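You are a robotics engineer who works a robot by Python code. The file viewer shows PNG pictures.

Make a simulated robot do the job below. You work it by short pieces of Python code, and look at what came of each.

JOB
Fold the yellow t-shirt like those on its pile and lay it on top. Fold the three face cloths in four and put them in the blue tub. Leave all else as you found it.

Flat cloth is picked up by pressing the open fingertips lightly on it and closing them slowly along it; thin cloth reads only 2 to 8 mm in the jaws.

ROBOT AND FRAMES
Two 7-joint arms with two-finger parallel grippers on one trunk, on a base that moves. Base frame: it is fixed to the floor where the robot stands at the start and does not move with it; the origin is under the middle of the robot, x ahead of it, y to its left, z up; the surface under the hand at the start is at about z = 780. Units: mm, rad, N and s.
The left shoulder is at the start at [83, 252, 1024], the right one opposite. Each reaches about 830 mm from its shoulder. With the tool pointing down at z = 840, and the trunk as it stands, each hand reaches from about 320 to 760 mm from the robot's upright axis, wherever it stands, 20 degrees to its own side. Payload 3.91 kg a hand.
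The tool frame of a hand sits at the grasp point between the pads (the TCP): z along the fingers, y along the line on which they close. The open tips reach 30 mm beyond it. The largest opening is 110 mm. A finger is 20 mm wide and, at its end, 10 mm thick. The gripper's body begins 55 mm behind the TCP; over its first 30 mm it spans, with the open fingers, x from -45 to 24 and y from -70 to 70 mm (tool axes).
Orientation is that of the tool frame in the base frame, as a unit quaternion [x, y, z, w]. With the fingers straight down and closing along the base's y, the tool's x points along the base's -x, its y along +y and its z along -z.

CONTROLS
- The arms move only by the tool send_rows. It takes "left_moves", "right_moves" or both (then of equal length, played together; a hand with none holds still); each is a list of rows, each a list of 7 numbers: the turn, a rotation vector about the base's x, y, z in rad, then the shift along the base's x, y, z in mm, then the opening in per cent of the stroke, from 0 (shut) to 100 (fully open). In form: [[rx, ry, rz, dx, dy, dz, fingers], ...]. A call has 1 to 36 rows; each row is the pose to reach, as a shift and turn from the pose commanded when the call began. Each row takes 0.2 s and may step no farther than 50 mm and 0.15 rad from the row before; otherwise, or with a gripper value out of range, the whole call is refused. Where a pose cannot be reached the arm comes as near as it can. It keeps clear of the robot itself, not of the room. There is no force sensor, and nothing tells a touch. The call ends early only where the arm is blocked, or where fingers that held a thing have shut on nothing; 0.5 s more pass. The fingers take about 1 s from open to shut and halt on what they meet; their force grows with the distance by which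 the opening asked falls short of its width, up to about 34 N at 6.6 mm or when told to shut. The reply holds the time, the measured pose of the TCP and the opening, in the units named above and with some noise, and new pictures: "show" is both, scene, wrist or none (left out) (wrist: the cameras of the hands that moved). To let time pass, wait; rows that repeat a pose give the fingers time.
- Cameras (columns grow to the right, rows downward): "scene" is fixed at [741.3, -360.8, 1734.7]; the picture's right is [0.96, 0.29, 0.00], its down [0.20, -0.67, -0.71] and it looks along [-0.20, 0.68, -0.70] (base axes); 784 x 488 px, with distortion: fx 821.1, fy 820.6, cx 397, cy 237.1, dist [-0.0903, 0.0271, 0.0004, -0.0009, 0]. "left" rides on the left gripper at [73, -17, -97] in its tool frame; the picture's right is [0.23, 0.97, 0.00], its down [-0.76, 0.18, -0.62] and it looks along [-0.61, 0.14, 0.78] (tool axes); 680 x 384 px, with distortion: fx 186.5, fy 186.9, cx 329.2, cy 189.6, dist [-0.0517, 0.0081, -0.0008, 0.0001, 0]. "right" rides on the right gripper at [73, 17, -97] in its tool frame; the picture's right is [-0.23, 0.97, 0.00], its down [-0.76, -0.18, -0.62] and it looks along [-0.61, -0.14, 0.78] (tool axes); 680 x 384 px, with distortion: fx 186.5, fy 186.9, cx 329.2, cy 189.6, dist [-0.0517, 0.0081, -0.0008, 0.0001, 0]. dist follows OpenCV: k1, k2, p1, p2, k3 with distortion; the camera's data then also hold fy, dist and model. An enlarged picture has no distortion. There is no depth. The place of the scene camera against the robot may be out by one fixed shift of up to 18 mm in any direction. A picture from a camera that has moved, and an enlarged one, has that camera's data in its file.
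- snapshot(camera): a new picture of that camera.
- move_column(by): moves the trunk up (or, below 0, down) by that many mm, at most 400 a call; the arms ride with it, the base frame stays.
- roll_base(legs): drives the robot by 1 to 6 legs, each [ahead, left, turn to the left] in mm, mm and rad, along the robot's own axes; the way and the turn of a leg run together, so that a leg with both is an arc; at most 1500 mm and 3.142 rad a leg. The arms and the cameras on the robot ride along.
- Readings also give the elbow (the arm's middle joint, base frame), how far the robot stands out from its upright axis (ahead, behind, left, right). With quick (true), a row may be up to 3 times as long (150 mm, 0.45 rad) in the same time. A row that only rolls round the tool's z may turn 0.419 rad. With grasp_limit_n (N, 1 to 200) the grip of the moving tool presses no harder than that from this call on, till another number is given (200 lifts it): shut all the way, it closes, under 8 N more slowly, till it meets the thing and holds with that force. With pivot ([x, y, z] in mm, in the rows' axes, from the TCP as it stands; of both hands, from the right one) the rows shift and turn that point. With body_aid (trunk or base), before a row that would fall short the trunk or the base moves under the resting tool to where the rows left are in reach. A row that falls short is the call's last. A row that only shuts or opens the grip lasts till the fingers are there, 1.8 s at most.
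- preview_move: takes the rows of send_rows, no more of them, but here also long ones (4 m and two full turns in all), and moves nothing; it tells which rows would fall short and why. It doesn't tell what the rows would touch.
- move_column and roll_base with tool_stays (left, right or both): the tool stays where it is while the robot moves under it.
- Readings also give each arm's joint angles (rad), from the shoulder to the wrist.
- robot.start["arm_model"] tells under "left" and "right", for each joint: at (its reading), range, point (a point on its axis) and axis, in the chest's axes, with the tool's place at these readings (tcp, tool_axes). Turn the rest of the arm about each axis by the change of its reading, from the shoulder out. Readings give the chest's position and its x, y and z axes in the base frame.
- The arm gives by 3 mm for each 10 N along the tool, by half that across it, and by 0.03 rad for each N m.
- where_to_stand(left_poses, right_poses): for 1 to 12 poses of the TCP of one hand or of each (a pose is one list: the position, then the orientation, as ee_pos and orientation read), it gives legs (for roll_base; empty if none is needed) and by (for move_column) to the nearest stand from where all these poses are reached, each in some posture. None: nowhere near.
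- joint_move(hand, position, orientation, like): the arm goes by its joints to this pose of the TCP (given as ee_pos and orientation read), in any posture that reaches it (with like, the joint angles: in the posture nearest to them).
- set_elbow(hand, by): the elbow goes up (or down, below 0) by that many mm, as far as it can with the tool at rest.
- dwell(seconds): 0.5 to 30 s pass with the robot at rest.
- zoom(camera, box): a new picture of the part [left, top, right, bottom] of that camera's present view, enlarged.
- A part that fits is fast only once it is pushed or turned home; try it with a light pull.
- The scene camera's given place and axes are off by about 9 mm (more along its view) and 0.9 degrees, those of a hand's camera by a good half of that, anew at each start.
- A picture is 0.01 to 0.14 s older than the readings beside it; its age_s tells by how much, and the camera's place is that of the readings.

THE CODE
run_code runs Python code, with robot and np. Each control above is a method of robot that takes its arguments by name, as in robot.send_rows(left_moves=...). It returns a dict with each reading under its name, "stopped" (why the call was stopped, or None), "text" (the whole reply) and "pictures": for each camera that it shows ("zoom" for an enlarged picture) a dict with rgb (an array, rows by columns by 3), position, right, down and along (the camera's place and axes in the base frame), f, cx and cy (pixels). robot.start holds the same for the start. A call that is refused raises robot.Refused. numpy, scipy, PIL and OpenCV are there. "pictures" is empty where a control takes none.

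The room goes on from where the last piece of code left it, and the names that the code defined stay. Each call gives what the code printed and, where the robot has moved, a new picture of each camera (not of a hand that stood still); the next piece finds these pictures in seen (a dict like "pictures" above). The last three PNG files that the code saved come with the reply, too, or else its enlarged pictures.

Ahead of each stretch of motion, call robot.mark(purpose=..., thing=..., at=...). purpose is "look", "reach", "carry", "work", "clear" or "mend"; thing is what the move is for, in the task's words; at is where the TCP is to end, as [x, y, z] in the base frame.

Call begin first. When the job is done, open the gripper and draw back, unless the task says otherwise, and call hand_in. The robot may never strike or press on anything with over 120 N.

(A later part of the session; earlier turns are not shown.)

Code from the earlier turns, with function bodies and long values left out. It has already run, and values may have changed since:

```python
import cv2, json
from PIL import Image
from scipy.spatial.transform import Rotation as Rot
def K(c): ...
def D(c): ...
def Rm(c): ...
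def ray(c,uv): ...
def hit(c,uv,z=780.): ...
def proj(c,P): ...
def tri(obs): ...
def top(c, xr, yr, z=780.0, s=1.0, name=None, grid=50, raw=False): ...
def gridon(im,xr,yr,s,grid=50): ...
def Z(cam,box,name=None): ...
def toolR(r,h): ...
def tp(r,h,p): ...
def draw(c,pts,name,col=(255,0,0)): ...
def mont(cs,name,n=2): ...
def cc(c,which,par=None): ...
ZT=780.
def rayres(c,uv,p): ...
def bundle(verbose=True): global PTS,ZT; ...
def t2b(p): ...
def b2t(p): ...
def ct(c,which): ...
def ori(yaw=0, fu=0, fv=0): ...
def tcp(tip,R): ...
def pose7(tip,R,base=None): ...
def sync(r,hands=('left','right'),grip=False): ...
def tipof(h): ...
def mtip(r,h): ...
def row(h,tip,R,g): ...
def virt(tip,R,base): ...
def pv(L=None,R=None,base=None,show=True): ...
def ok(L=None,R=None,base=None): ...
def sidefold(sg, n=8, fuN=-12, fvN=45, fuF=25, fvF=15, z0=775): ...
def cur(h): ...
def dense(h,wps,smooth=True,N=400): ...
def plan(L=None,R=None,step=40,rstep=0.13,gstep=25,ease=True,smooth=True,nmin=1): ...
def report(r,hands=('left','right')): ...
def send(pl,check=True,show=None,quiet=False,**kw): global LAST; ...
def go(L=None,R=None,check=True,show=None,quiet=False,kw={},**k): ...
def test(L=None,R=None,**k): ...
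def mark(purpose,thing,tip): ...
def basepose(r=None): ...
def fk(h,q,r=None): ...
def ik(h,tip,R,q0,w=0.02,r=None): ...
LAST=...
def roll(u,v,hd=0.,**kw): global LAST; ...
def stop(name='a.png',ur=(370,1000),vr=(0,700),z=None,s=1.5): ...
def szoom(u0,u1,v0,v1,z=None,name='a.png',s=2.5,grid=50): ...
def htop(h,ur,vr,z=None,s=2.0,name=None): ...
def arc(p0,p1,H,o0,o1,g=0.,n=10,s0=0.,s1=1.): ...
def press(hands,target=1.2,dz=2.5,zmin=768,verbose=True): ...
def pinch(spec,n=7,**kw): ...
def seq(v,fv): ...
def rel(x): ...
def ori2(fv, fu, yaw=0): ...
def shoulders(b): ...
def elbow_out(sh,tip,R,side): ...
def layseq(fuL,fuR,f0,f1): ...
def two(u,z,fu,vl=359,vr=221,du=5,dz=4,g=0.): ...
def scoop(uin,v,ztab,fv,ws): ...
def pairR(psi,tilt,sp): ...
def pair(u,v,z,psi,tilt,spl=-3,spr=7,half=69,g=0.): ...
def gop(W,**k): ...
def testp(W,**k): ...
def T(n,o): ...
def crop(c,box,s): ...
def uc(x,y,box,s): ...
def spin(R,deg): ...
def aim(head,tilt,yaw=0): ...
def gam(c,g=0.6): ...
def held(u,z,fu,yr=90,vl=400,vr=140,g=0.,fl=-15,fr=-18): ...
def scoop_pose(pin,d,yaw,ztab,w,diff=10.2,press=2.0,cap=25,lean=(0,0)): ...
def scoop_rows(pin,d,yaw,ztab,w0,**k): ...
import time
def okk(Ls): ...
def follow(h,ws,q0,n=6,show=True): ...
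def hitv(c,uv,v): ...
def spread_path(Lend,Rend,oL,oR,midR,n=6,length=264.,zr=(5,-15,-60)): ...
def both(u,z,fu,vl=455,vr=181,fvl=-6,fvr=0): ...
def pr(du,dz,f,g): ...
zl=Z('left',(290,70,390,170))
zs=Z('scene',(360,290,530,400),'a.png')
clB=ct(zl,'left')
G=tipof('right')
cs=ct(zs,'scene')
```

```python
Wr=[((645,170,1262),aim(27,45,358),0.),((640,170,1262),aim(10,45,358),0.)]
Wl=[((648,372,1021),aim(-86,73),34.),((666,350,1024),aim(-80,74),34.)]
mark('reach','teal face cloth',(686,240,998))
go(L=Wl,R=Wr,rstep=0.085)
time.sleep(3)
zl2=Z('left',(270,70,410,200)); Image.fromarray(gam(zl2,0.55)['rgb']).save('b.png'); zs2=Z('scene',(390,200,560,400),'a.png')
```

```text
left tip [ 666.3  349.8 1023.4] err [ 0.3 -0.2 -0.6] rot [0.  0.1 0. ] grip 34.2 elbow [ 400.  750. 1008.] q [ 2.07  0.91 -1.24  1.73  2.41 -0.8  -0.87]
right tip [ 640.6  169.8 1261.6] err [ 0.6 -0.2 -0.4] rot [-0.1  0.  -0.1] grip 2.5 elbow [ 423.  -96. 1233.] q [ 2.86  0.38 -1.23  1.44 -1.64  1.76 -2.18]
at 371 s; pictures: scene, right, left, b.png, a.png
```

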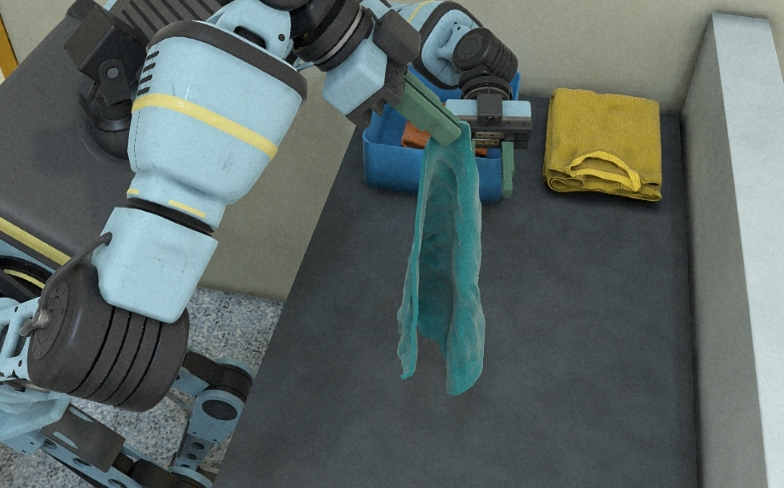

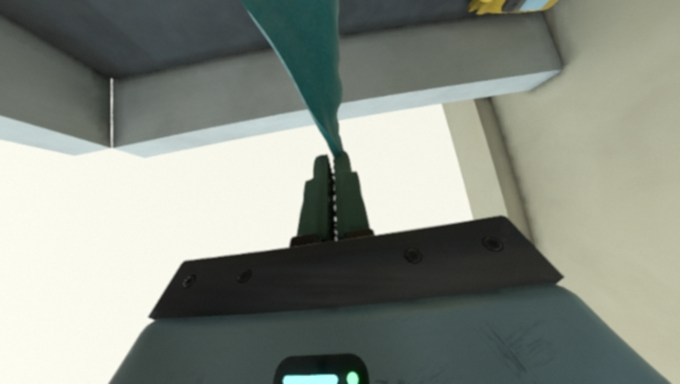

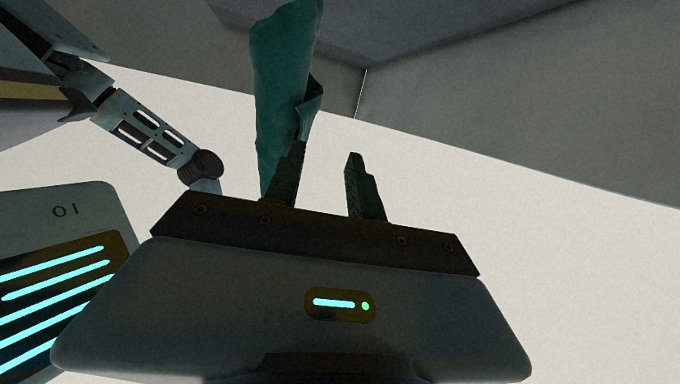

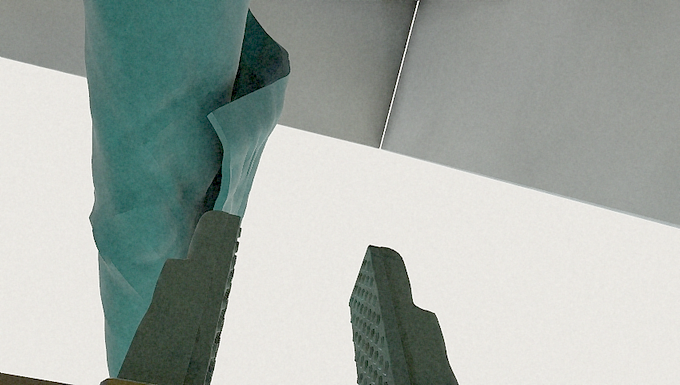

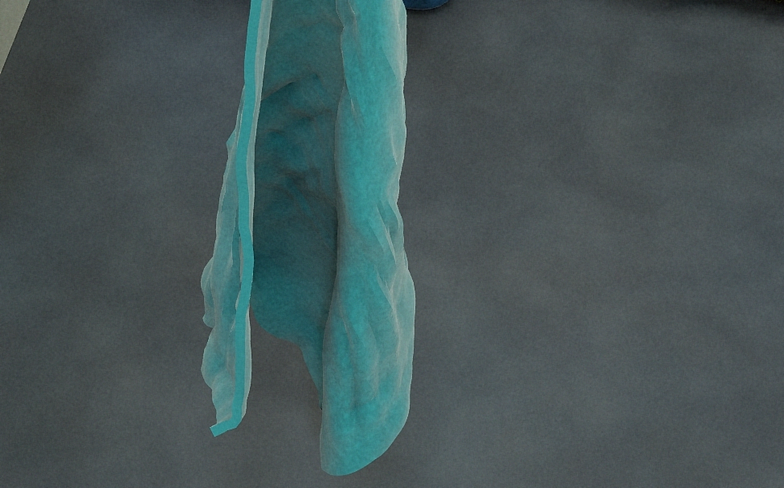

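```python
cl2=ct(zl2,'left'); G2=tipof('right'); Lt,Lo,_=cur('left')
def rotcam(c,G0,G1,deg):
    Rz=Rot.from_euler('z',deg,degrees=True).as_matrix(); d=dict(c)
    d['position']=G1+Rz@(np.array(c['position'])-G0)
    for k in('right','down','along'): d[k]=Rz@np.array(c[k])
    return d
for deg in(-30,-35,-40):
    p,e=tri([(rotcam(clB,G,G2,deg),(305,207)),(cl2,(209,116))]); pl_,e2=tri([(rotcam(clB,G,G2,deg),(470,150)),(cl2,(289,68))])
    print(deg,'B',p.round(),e,np.linalg.norm(p-G2).round(),'tool',(Lo.T@(p-Lt)).round(),'lobe',pl_.round(),e2)
```

```text
-30 B [646. 212. 994.] [0.3, 0.3] 272.0 tool [ -7. -44. 136.] lobe [692. 146. 956.] [3.9, 3.9]
-35 B [646. 206. 994.] [0.3, 0.3] 271.0 tool [ -9. -44. 141.] lobe [691. 147. 956.] [3.6, 3.6]
-40 B [647. 202. 994.] [0.3, 0.3] 270.0 tool [-10. -45. 146.] lobe [691. 147. 956.] [3.4, 3.4]
at 371 s; pictures: none, as the robot has not moved
```

```python
B_=np.array([646,208,994.]); Lo=aim(-58,74)
tgt=B_+Lo@np.array([-9,3,0.])
pre=tgt-72*Lo[:,2]; print(pre)
go(L=[((645,315,1024),aim(-68,74),30.),(pre,Lo,28.)],step=25)
zl3=Z('left',(270,70,410,200)); Image.fromarray(gam(zl3,0.55)['rgb']).save('b.png')
```

```text
[ 613.18257566  266.18009706 1022.49724488]
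left tip [ 613.7  265.7 1022.6] err [ 0.5 -0.5  0.1] rot [-0.1  0.1 -0. ] grip 28.2 elbow [ 407.  738. 1068.] q [ 2.37  0.86 -1.58  2.23  0.94 -0.46  0.86]
at 373 s; pictures: scene, left, b.png
```

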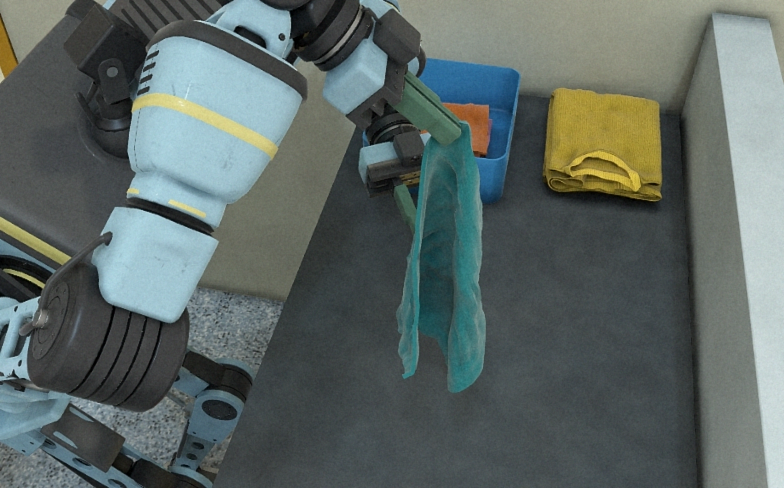

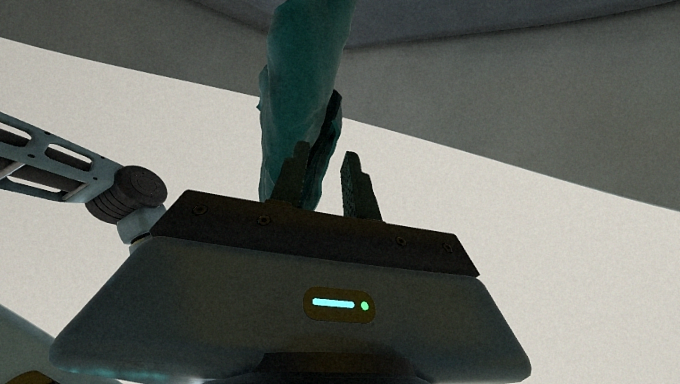

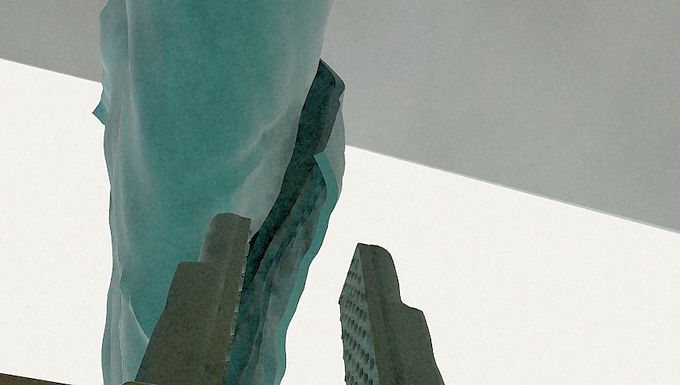

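```python
cl3=ct(zl3,'left'); c1=rotcam(clB,G,G2,-35); Lt,Lo,_=cur('left')
pB,e=tri([(cl2,(209,116)),(cl3,(319,154))]); print(pB.round(1),e,np.linalg.norm(pB-G2).round(),'tool',(Lo.T@(pB-Lt)).round(1))
pLb,e=tri([(cl2,(289,68)),(cl3,(343,85))]); print('lobe',pLb.round(),e)
im=np.full((700,700,3),255,np.uint8); S=3
def P(p): return (int((300-p[1])*S),int((760-p[0])*S))
for u in range(540,761,20): cv2.line(im,P((u,300)),P((u,60)),(220,220,220)); cv2.putText(im,str(u),P((u,300)),0,0.4,(0,0,0))
for v in range(80,301,20): cv2.line(im,P((760,v)),P((520,v)),(220,220,220)); cv2.putText(im,str(v),P((754,v)),0,0.4,(0,0,0))
for c,uvs,col in((c1,[(212,175),(378,190)],(255,0,0)),(cl2,[(88,85),(232,105)],(0,160,0)),(cl3,[(105,110),(293,150)],(0,0,255))):
    for uv in uvs:
        d_=ray(c,uv); cv2.line(im,P(c['position']+100*d_),P(c['position']+450*d_),col)
for p in(pB,pLb,G2): cv2.circle(im,P(p),5,(0,0,0),2)
cs2=ct(zs2,'scene')
for z_ in(960,1000):
  for uv in((215,432),(255,325),(303,345),(340,475),(412,300),(203,290)): print(z_,uv,hit(cs2,uv,z_).round())
Image.fromarray(im).save('a.png')
```

```text
[645.3 223.2 994.4] [0.7, 0.7] 273.0 tool [12.3  4.4 59.1]
lobe [686. 176. 965.] [2.6, 2.6]
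960 (215, 432) [610. 101. 960.]
960 (255, 325) [617. 165. 960.]
960 (303, 345) [641. 158. 960.]
960 (340, 475) [670.  90. 960.]
960 (412, 300) [688. 196. 960.]
960 (203, 290) [588. 181. 960.]
1000 (215, 432) [ 615.   74. 1000.]
1000 (255, 325) [ 622.  134. 1000.]
1000 (303, 345) [ 645.  128. 1000.]
1000 (340, 475) [ 672.   63. 1000.]
1000 (412, 300) [ 689.  163. 1000.]
1000 (203, 290) [ 594.  149. 1000.]
at 373 s; pictures: a.png
```

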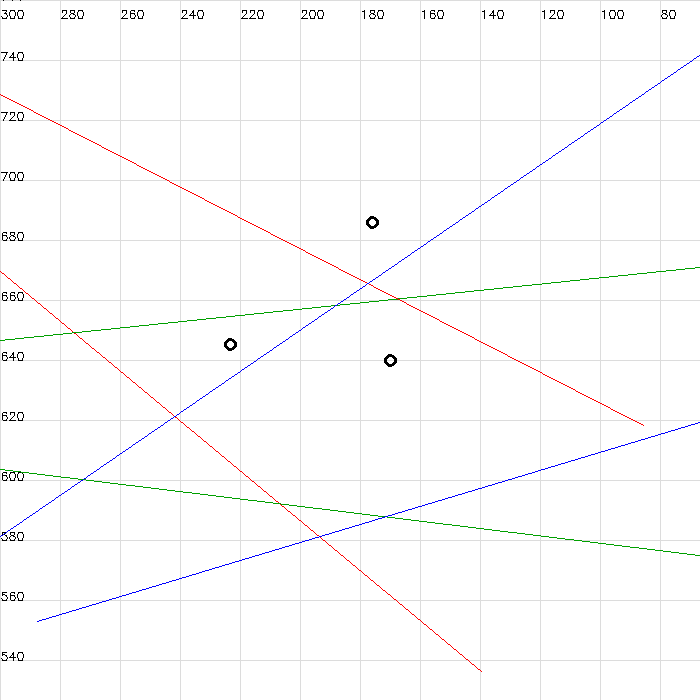

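```python
tgt=pB+Lo@np.array([-21,13,22.])
go(L=[(tgt-60*Lo[:,2],Lo,25.),(tgt-30*Lo[:,2],Lo,24.)],step=16)
zl4=Z('left',(280,90,400,210)); Image.fromarray(gam(zl4,0.55)['rgb']).save('b.png')
```

```text
left tip [ 656.5  231.7 1017.1] err [1.2 0.  0.3] rot [ 0.1  0.1 -0. ] grip 25.2 elbow [ 440.  701. 1066.] q [ 2.34  0.72 -1.58  2.05  0.95 -0.43  0.82]
at 374 s; pictures: scene, left, b.png
```

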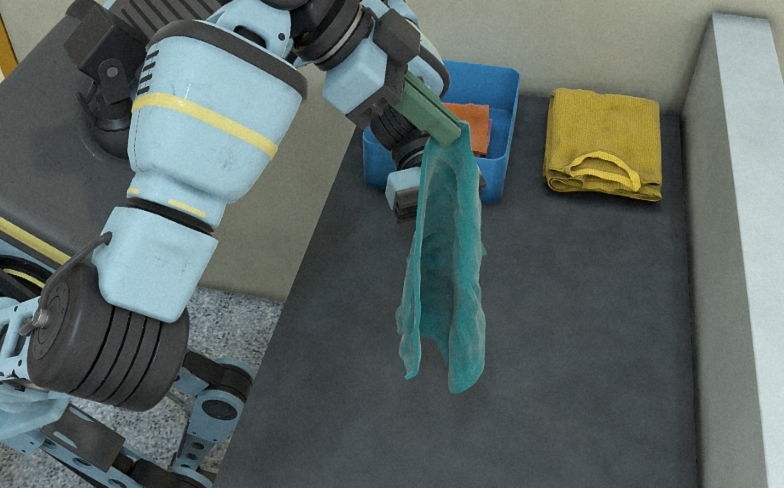

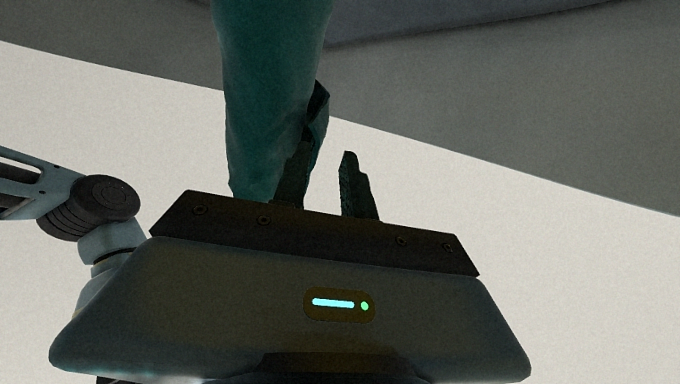

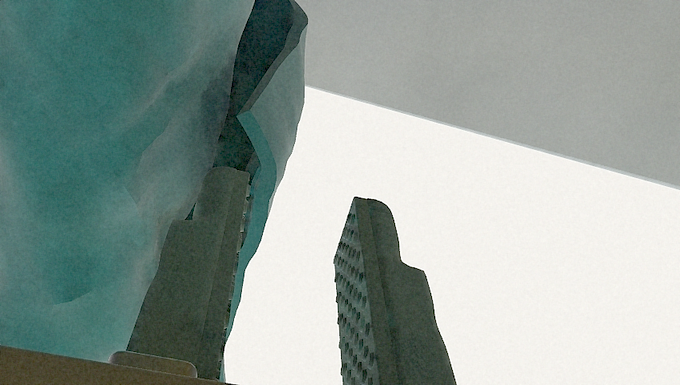

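```python
cl4=ct(zl4,'left'); Lt=tipof('left')
p,e=tri([(cl2,(209,116)),(cl3,(319,154)),(cl4,(241,114))]); print(p.round(1),e,(Lo.T@(p-Lt)).round(1))
tgt=Lt+Lo@np.array([-1,-2,31.])
w=[(Lt+Lo@np.array([-1,-2,s]),Lo,24.) for s in(4,14,24,31)]+[(tgt,Lo,24.),(tgt+Lo@np.array([0,-3,0]),Lo,13.),(tgt+Lo@np.array([0,-4,0]),Lo,0.),(tgt+Lo@np.array([0,-4,0]),Lo,0.)]
send({'left':w},check=False)
zl5=Z('left',(280,90,400,210)); Image.fromarray(gam(zl5,0.5)['rgb']).save('b.png')
```

```text
[645.  220.9 994.6] [1.0, 1.7, 2.1] [ 20.3 -14.5   9.7]
left tip [ 666.4  202.7 1009.3] err [ 0.3 -0.2  0. ] rot [ 0.   0.2 -0. ] grip 2.9 elbow [ 459.  675. 1059.] q [ 2.31  0.62 -1.58  1.98  0.88 -0.45  0.87]
at 376 s; pictures: scene, left, b.png
```

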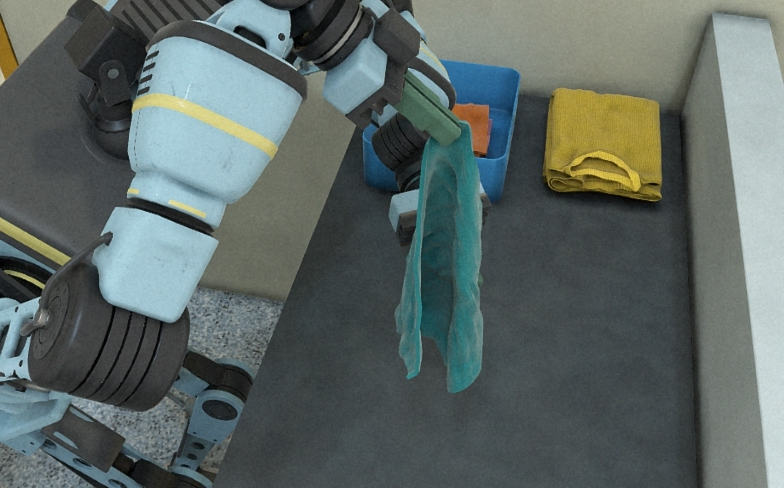

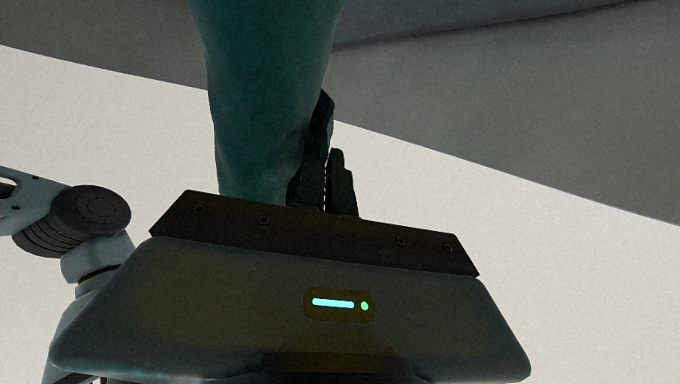

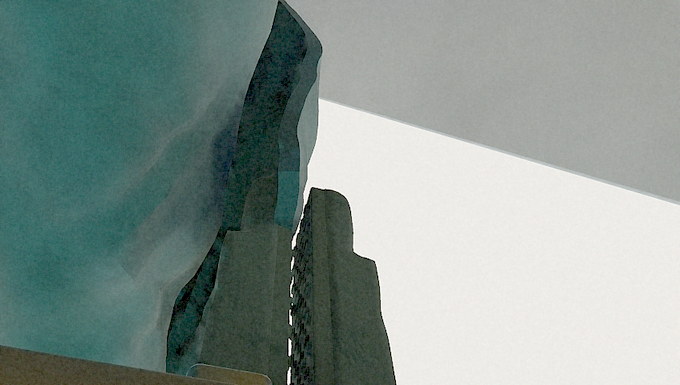

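```python
print(np.linalg.norm(tipof('left')-tipof('right')))
W=spread_path((690,446,1095),(694,192,1099),ori(-90,24,-8),aim(78,52,322),aim(45,48,342))
q=follow('left',[w[0] for w in W],LAST['left_joint angles'],n=2); q=follow('right',[w[1] for w in W],LAST['right_joint angles'],n=2)
pl=testp(W,rstep=0.12,step=32)
```

```text
256.25985478810975
[ 672.  264. 1026.] [ 2.49  0.74 -1.65  1.95  1.48 -0.52  0.27] err 0.0 elbow [ 428.  707. 1101.]
[ 677.  319. 1048.] [ 2.54  0.8  -1.58  1.86  1.78 -0.78 -0.1 ] err 0.0 elbow [ 411.  722. 1113.]
[ 681.  366. 1069.] [ 2.62  0.8  -1.56  1.75  1.89 -1.03 -0.32] err 0.0 elbow [ 402.  723. 1131.]
[ 684.  403. 1086.] [ 2.7   0.77 -1.57  1.64  1.91 -1.25 -0.47] err 0.0 elbow [ 399.  715. 1150.]
[ 687.  431. 1096.] [ 2.76  0.72 -1.6   1.56  1.88 -1.41 -0.6 ] err 0.0 elbow [ 400.  702. 1169.]
[ 690.  446. 1095.] [ 2.8   0.66 -1.65  1.52  1.82 -1.52 -0.7 ] err 0.0 elbow [ 403.  686. 1183.]
[ 649.  174. 1260.] [ 2.8   0.42 -1.17  1.43 -1.59  1.68 -2.28] err 0.0 elbow [ 431. -109. 1216.]
[ 658.  177. 1252.] [ 2.73  0.46 -1.12  1.43 -1.54  1.6  -2.39] err 0.0 elbow [ 441. -122. 1195.]
[ 667.  181. 1233.] [ 2.63  0.5  -1.06  1.45 -1.48  1.51 -2.5 ] err 0.0 elbow [ 451. -134. 1167.]
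[ 676.  185. 1203.] [ 2.52  0.52 -1.02  1.43 -1.4   1.46 -2.6 ] err 0.0 elbow [ 462. -141. 1138.]
[ 685.  188. 1159.] [ 2.39  0.54 -0.99  1.44 -1.32  1.41 -2.72] err 0.0 elbow [ 472. -147. 1100.]
[ 694.  192. 1099.] [ 2.23  0.55 -0.97  1.43 -1.24  1.37 -2.86] err 0.0 elbow [ 478. -152. 1054.]
12 rows: every row is in reach
at 376 s; pictures: scene
```

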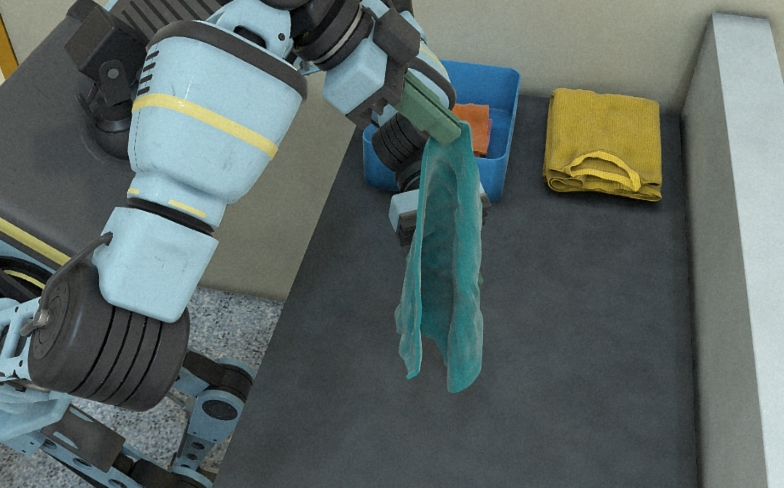

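```python
mark('work','teal face cloth',(690,446,1095))
gop(W,rstep=0.11,step=28)
time.sleep(2)
zs=Z('scene',(400,60,600,420),'a.png'); zl=Z('left',(200,0,380,220)); zr=Z('right',(150,0,500,220))
mont([gam(zl,0.6),zr],'b.png',1)
```

```text
left tip [ 690.5  446.3 1095.1] err [0.5 0.3 0.1] rot [-0.1  0.1  0.1] grip 2.9 elbow [ 417.  685. 1162.] q [ 2.68  0.66 -1.48  1.52  1.73 -1.61 -0.68]
right tip [ 694.1  192.4 1098.6] err [ 0.1  0.4 -0.4] rot [-0.2 -0.   0.2] grip 2.5 elbow [ 478. -151. 1054.] q [ 2.22  0.55 -0.97  1.43 -1.24  1.37 -2.86]
at 382 s; pictures: scene, right, left, a.png, b.png
```

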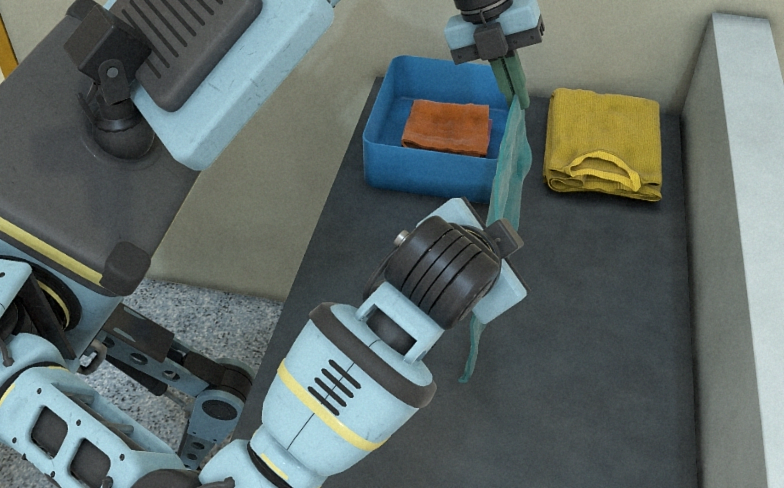

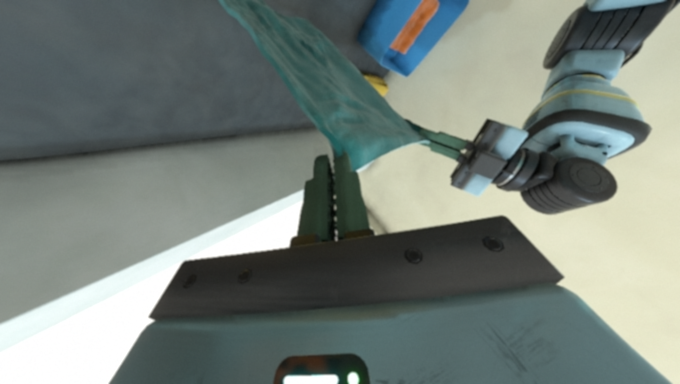

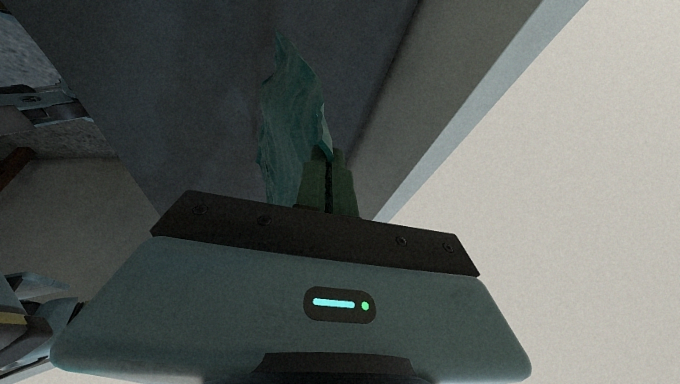

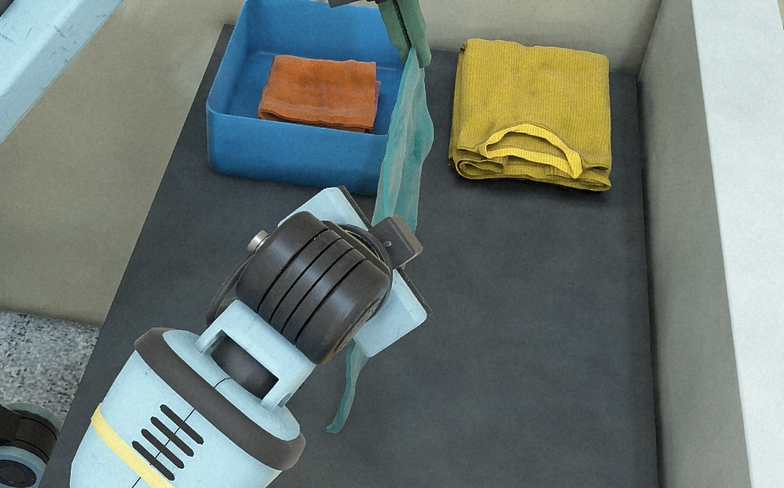

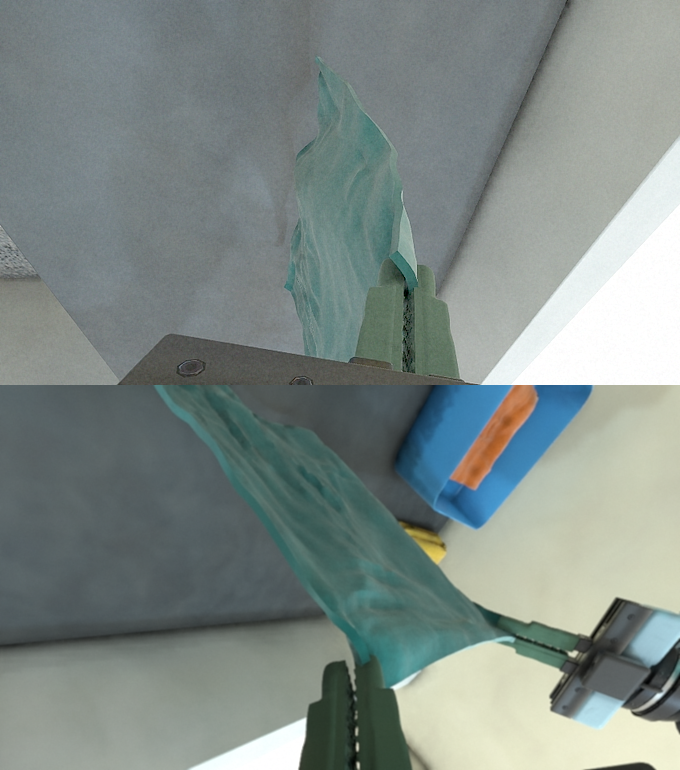

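```python
cs=ct(zs,'scene'); cl=ct(zl,'left'); cr=ct(zr,'right')
T('BR',[(cs,(327,430)),(cl,(286,289))]); T('BL',[(cl,(319,57)),(cr,(310,42))])
for v in(455,465,475): print(hitv(cl,(319,57),v).round())
zs3=Z('scene',(440,310,510,395),'a.png'); zs4=Z('scene',(470,70,560,250),'b.png')
```

```text
BR [660. 207. 825.] [3.7, 3.7]
BL [702. 469. 736.] [13.1, 13.1]
[734. 455. 642.]
[721. 465. 710.]
[708. 475. 778.]
at 383 s; pictures: a.png, b.png
```

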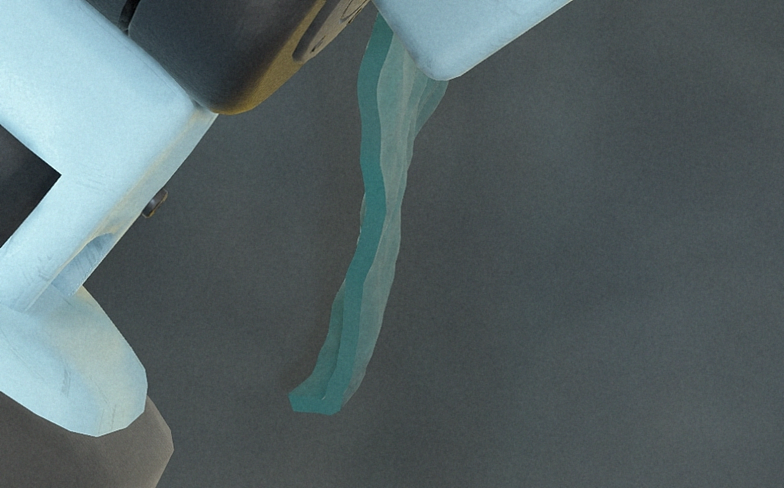

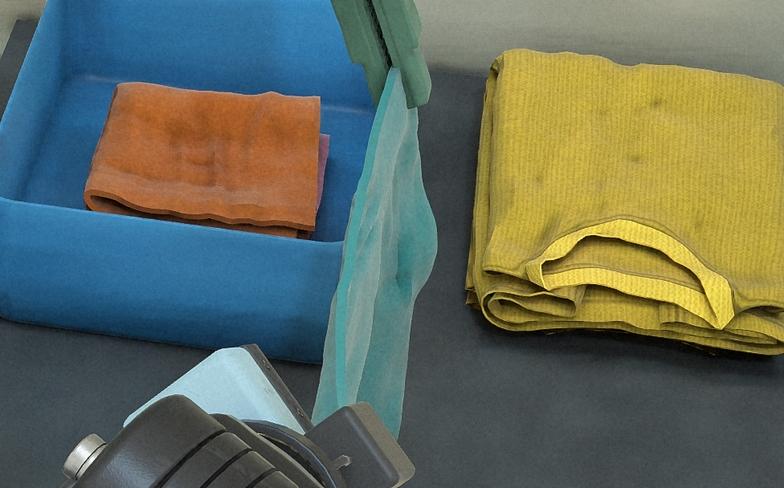

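```python
def bothT(u,z,fu,oR): return (((u,446,z),ori(-90,fu,-6),0.),((u+4,192,z+4),oR,0.))
W=[bothT(690,1050,24,aim(79,51,320)),bothT(640,1040,23,aim(81,48,318)),bothT(585,1003,21,aim(84,44,315)),bothT(525,950,18,aim(87,40,311)),bothT(476,902,14,aim(90,36,307))]
q=follow('right',[w[1] for w in W],LAST['right_joint angles'],n=2)
mark('work','teal face cloth',(476,446,902))
gop(W,step=26)
stop('a.png',ur=(370,750),vr=(100,560),s=2)
i1=htop('left',(400,720),(120,520),z=ZT+4,s=2); i2=htop('right',(400,720),(120,520),z=ZT+9,s=2); mont([i1,i2],'b.png',2)
```

```text
[ 694  192 1054] [ 2.15  0.59 -0.99  1.5  -1.26  1.32 -2.86] err 0.0 elbow [ 475. -161. 1030.]
[ 644  192 1044] [ 2.14  0.66 -1.    1.69 -1.25  1.33 -2.72] err 0.0 elbow [ 463. -181. 1029.]
[ 589  192 1007] [ 2.1   0.73 -1.02  1.91 -1.26  1.31 -2.59] err 0.0 elbow [ 449. -201. 1018.]
[529 192 954] [ 2.04  0.8  -1.07  2.15 -1.32  1.27 -2.44] err 0.0 elbow [ 434. -220. 1002.]
[480 192 906] [ 1.99  0.83 -1.14  2.32 -1.41  1.25 -2.3 ] err 0.0 elbow [ 426. -226.  989.]
left tip [476.3 445.6 901.5] err [ 0.3 -0.4 -0.5] rot [-0.4 -0.   0.2] grip 2.9 elbow [ 361.  771. 1093.] q [ 2.54  1.01 -1.58  2.48  1.7  -1.47 -0.1 ]
right tip [480.6 191.7 905.9] err [ 0.6 -0.3 -0.1] rot [-0.1 -0.2 -0.1] grip 2.5 elbow [ 427. -227.  991.] q [ 2.    0.84 -1.14  2.32 -1.4   1.24 -2.3 ]
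at 386 s; pictures: scene, right, left, a.png, b.png
```

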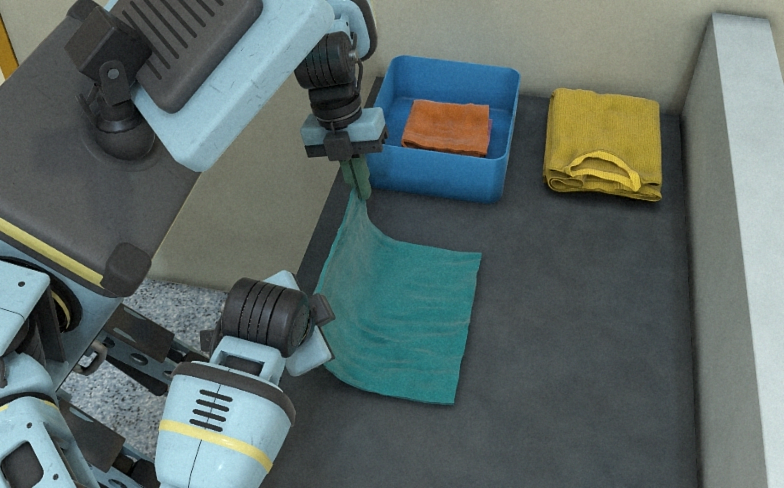

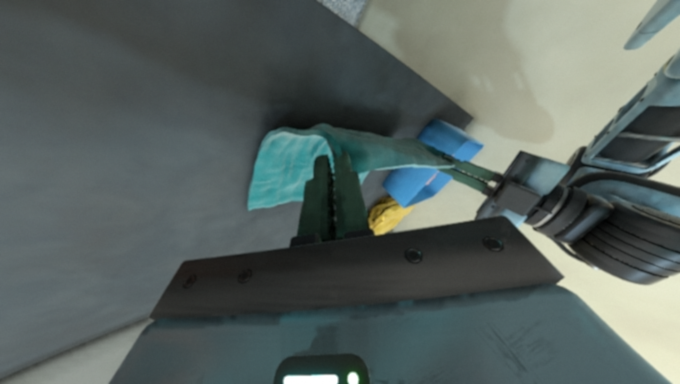

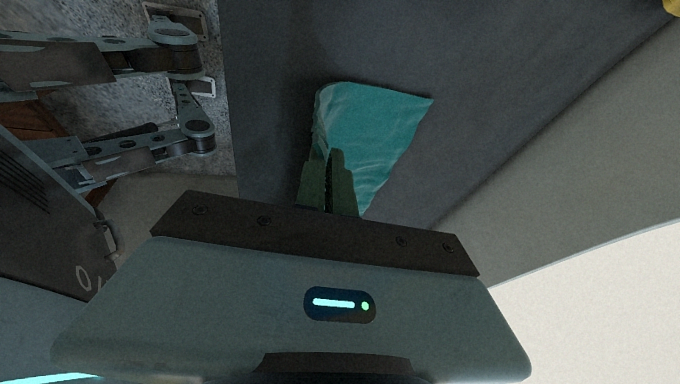

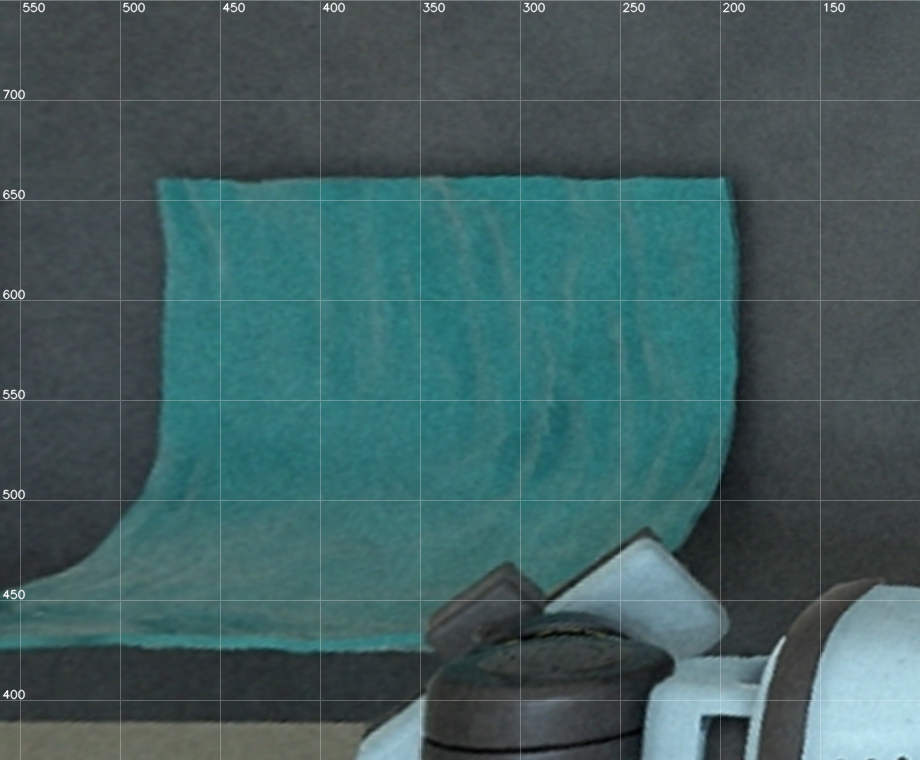

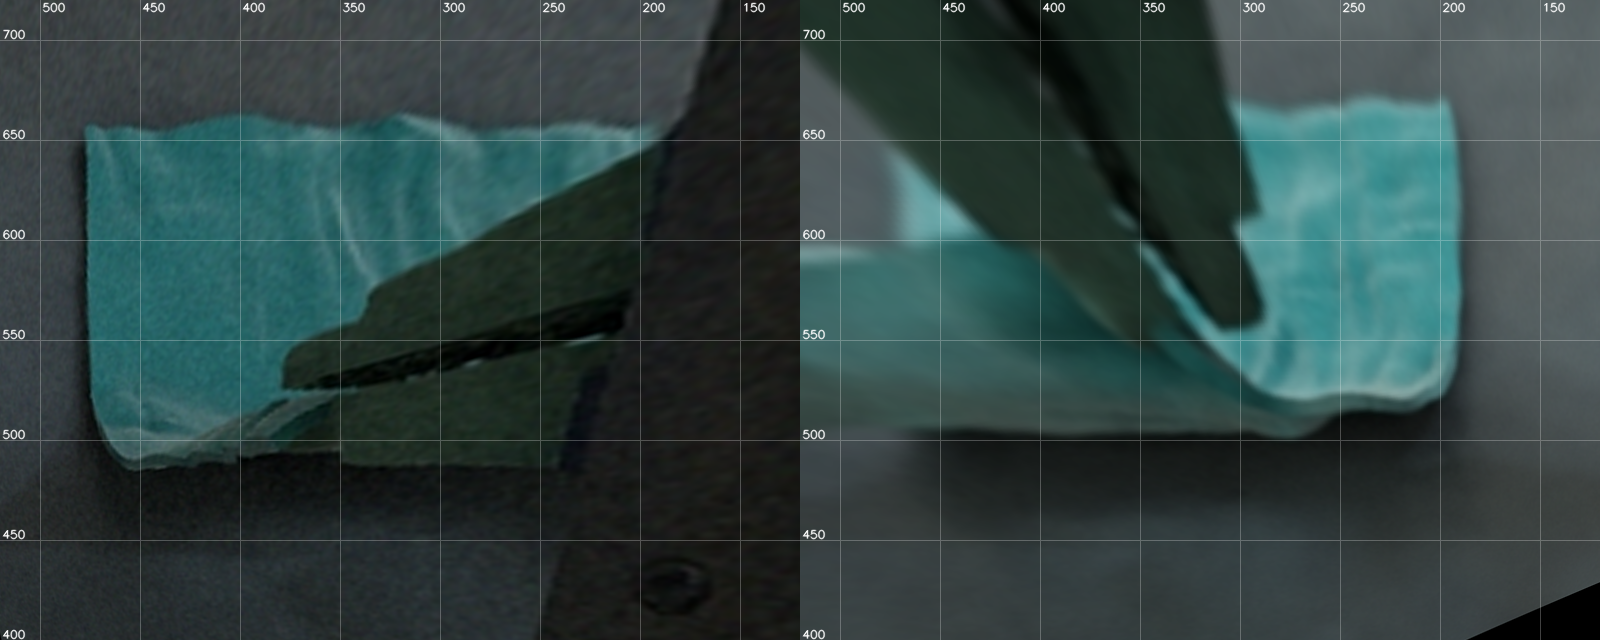

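```python
mark('work','teal face cloth',(633,456,801))
W=[(((522,448,905),ori(-90,5,-6),0.),((530,195,912),aim(90,36,300),0.)),
   (((577,451,886),ori(-90,-7,-5),0.),((592,198,894),aim(90,36,288),0.)),
   (((616,454,846),ori(-90,-19,-4),0.),((637,201,853),aim(90,36,276),0.)),
   (((633,456,811),ori(-90,-27,-4),0.),((655,203,815),aim(92,36,266),0.))]
gop(W,step=25)
stop('a.png',ur=(420,750),vr=(120,540),s=2)
i1=htop('left',(450,720),(300,540),z=ZT+6,s=3); i2=htop('right',(450,720),(120,360),z=ZT+12,s=3); mont([i1,i2],'b.png',2)
```

```text
left tip [633.  455.1 810.7] err [-0.  -0.9 -0.3] rot [0.1 0.1 0.1] grip 2.9 elbow [ 479.  643. 1032.] q [ 2.22  0.51 -1.71  1.23  2.   -1.8  -0.85]
right tip [655.2 202.7 814.7] err [ 0.2 -0.3 -0.3] rot [-0.2  0.1  0.1] grip 2.5 elbow [ 466. -163.  953.] q [ 1.91  0.6  -1.27  1.62 -1.41  1.22 -2.16]
at 389 s; pictures: scene, right, left, a.png, b.png
```

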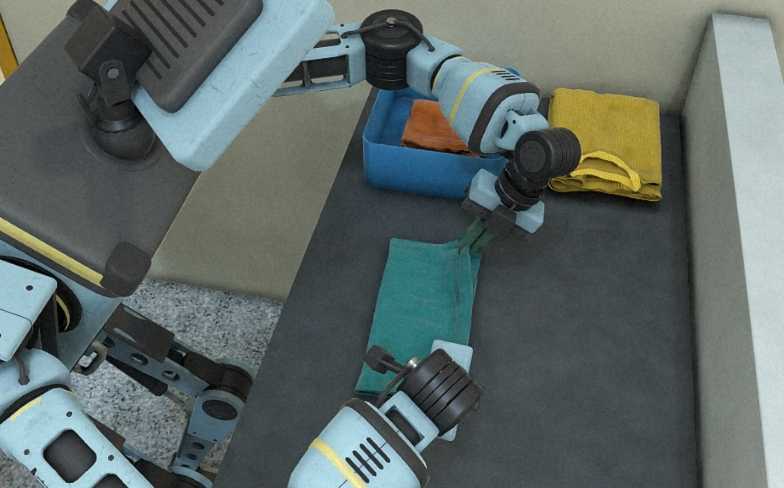

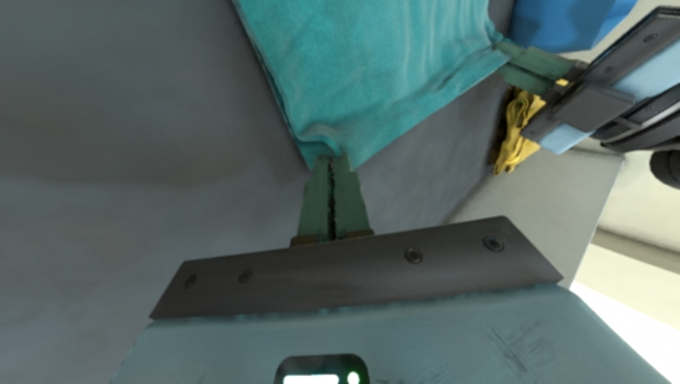

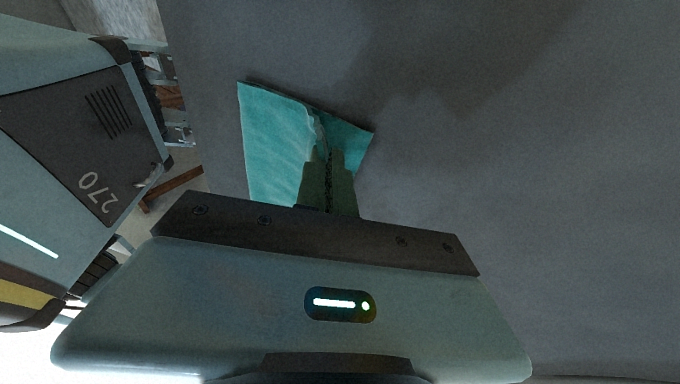

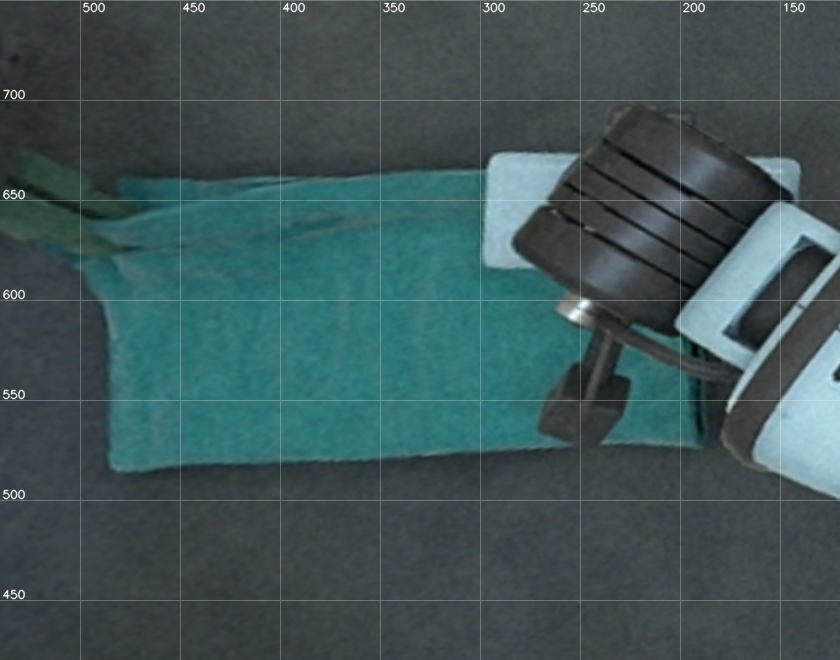

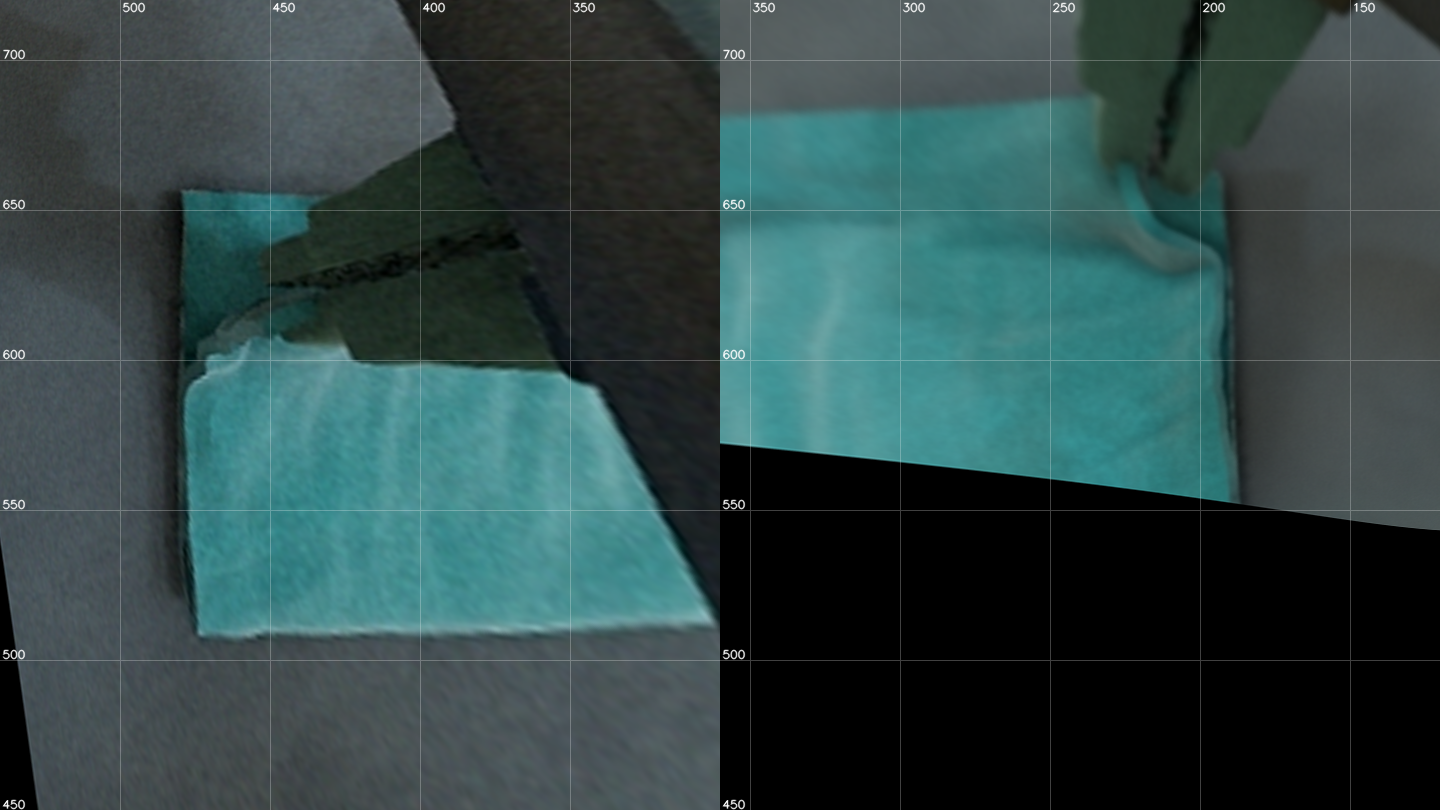

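```python
z=Z('right',(270,90,400,200)); Image.fromarray(gam(z,0.7)['rgb']).save('a.png'); z=Z('left',(270,80,400,200)); Image.fromarray(gam(z,0.6)['rgb']).save('b.png')
```

```text
at 389 s; pictures: a.png, b.png
```

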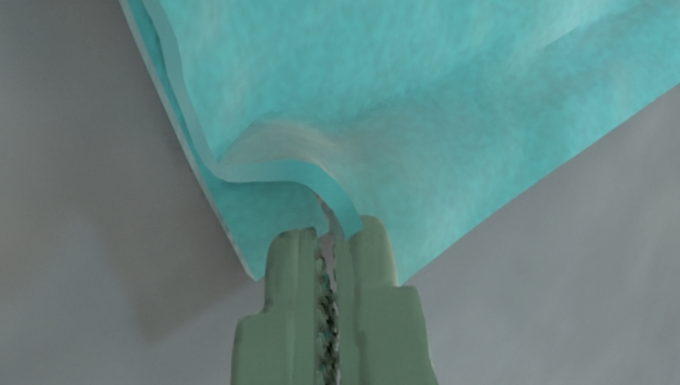

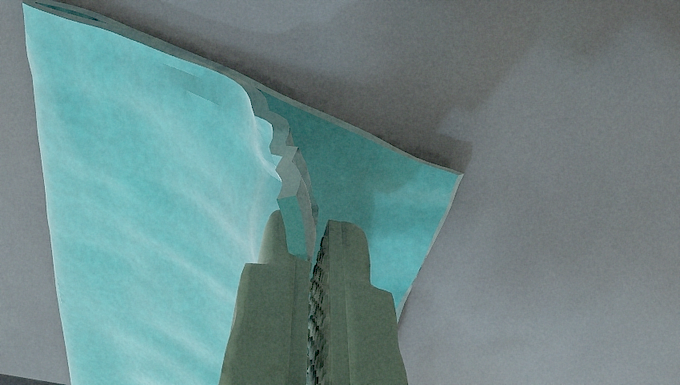

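```python
oR=aim(92,36,266)
gop([(((632,456,801),ori(-90,-28,-4),0.),((654,200,806),oR,0.))],step=15)
mark('clear','teal face cloth',(678,456,835))
def prL(du,dz,f,g): return (np.array([632+du,456,801+dz]),ori(-90,-28+f,-4),g)
up=np.array([0,0.81,0.59]); r0=np.array([654,200,806.]); zb=-oR[:,2]
wl=[prL(4,1,2,20.),prL(10,2,5,34.),prL(20,2,10,36.),prL(34,4,16,36.),prL(44,14,21,36.),prL(46,34,25,40.)]
wr=[(r0+6*up,oR,18.),(r0+10*up+[0,-2,0],oR,28.),(r0+10*up+[0,-10,1],oR,28.),(r0+10*up+[0,-24,5],oR,28.),(r0+10*up+[0,-40,18],oR,30.),(r0+10*up+[0,-58,40],oR,34.)]
send({'left':wl,'right':wr})
i1=htop('left',(450,720),(300,540),z=ZT+9,s=3); i2=htop('right',(450,720),(120,360),z=ZT+14,s=3); mont([i1,i2],'b.png',2)
```

```text
left tip [633.4 455.7 800.3] err [ 1.4 -0.3 -0.7] rot [-0.2 -0.1  0.2] grip 2.9 elbow [ 481.  640. 1030.] q [ 2.22  0.5  -1.74  1.2   2.03 -1.78 -0.87]
right tip [654.3 200.1 805.7] err [ 0.3  0.1 -0.3] rot [-0.2  0.   0.2] grip 2.5 elbow [ 464. -165.  949.] q [ 1.89  0.61 -1.28  1.62 -1.42  1.2  -2.18]
left tip [679.3 455.9 834.9] err [ 1.3 -0.1 -0.1] rot [0.  0.  0.1] grip 40.0 elbow [ 460.  674. 1062.] q [ 2.33  0.62 -1.71  1.46  1.79 -1.52 -0.76]
right tip [654.1 149.9 851.6] err [ 0.1 -0.2 -0.3] rot [-0.1 -0.2 -0. ] grip 33.5 elbow [ 448. -197.  972.] q [ 1.96  0.72 -1.23  1.66 -1.32  1.29 -2.22]
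at 391 s; pictures: scene, right, left, b.png
```

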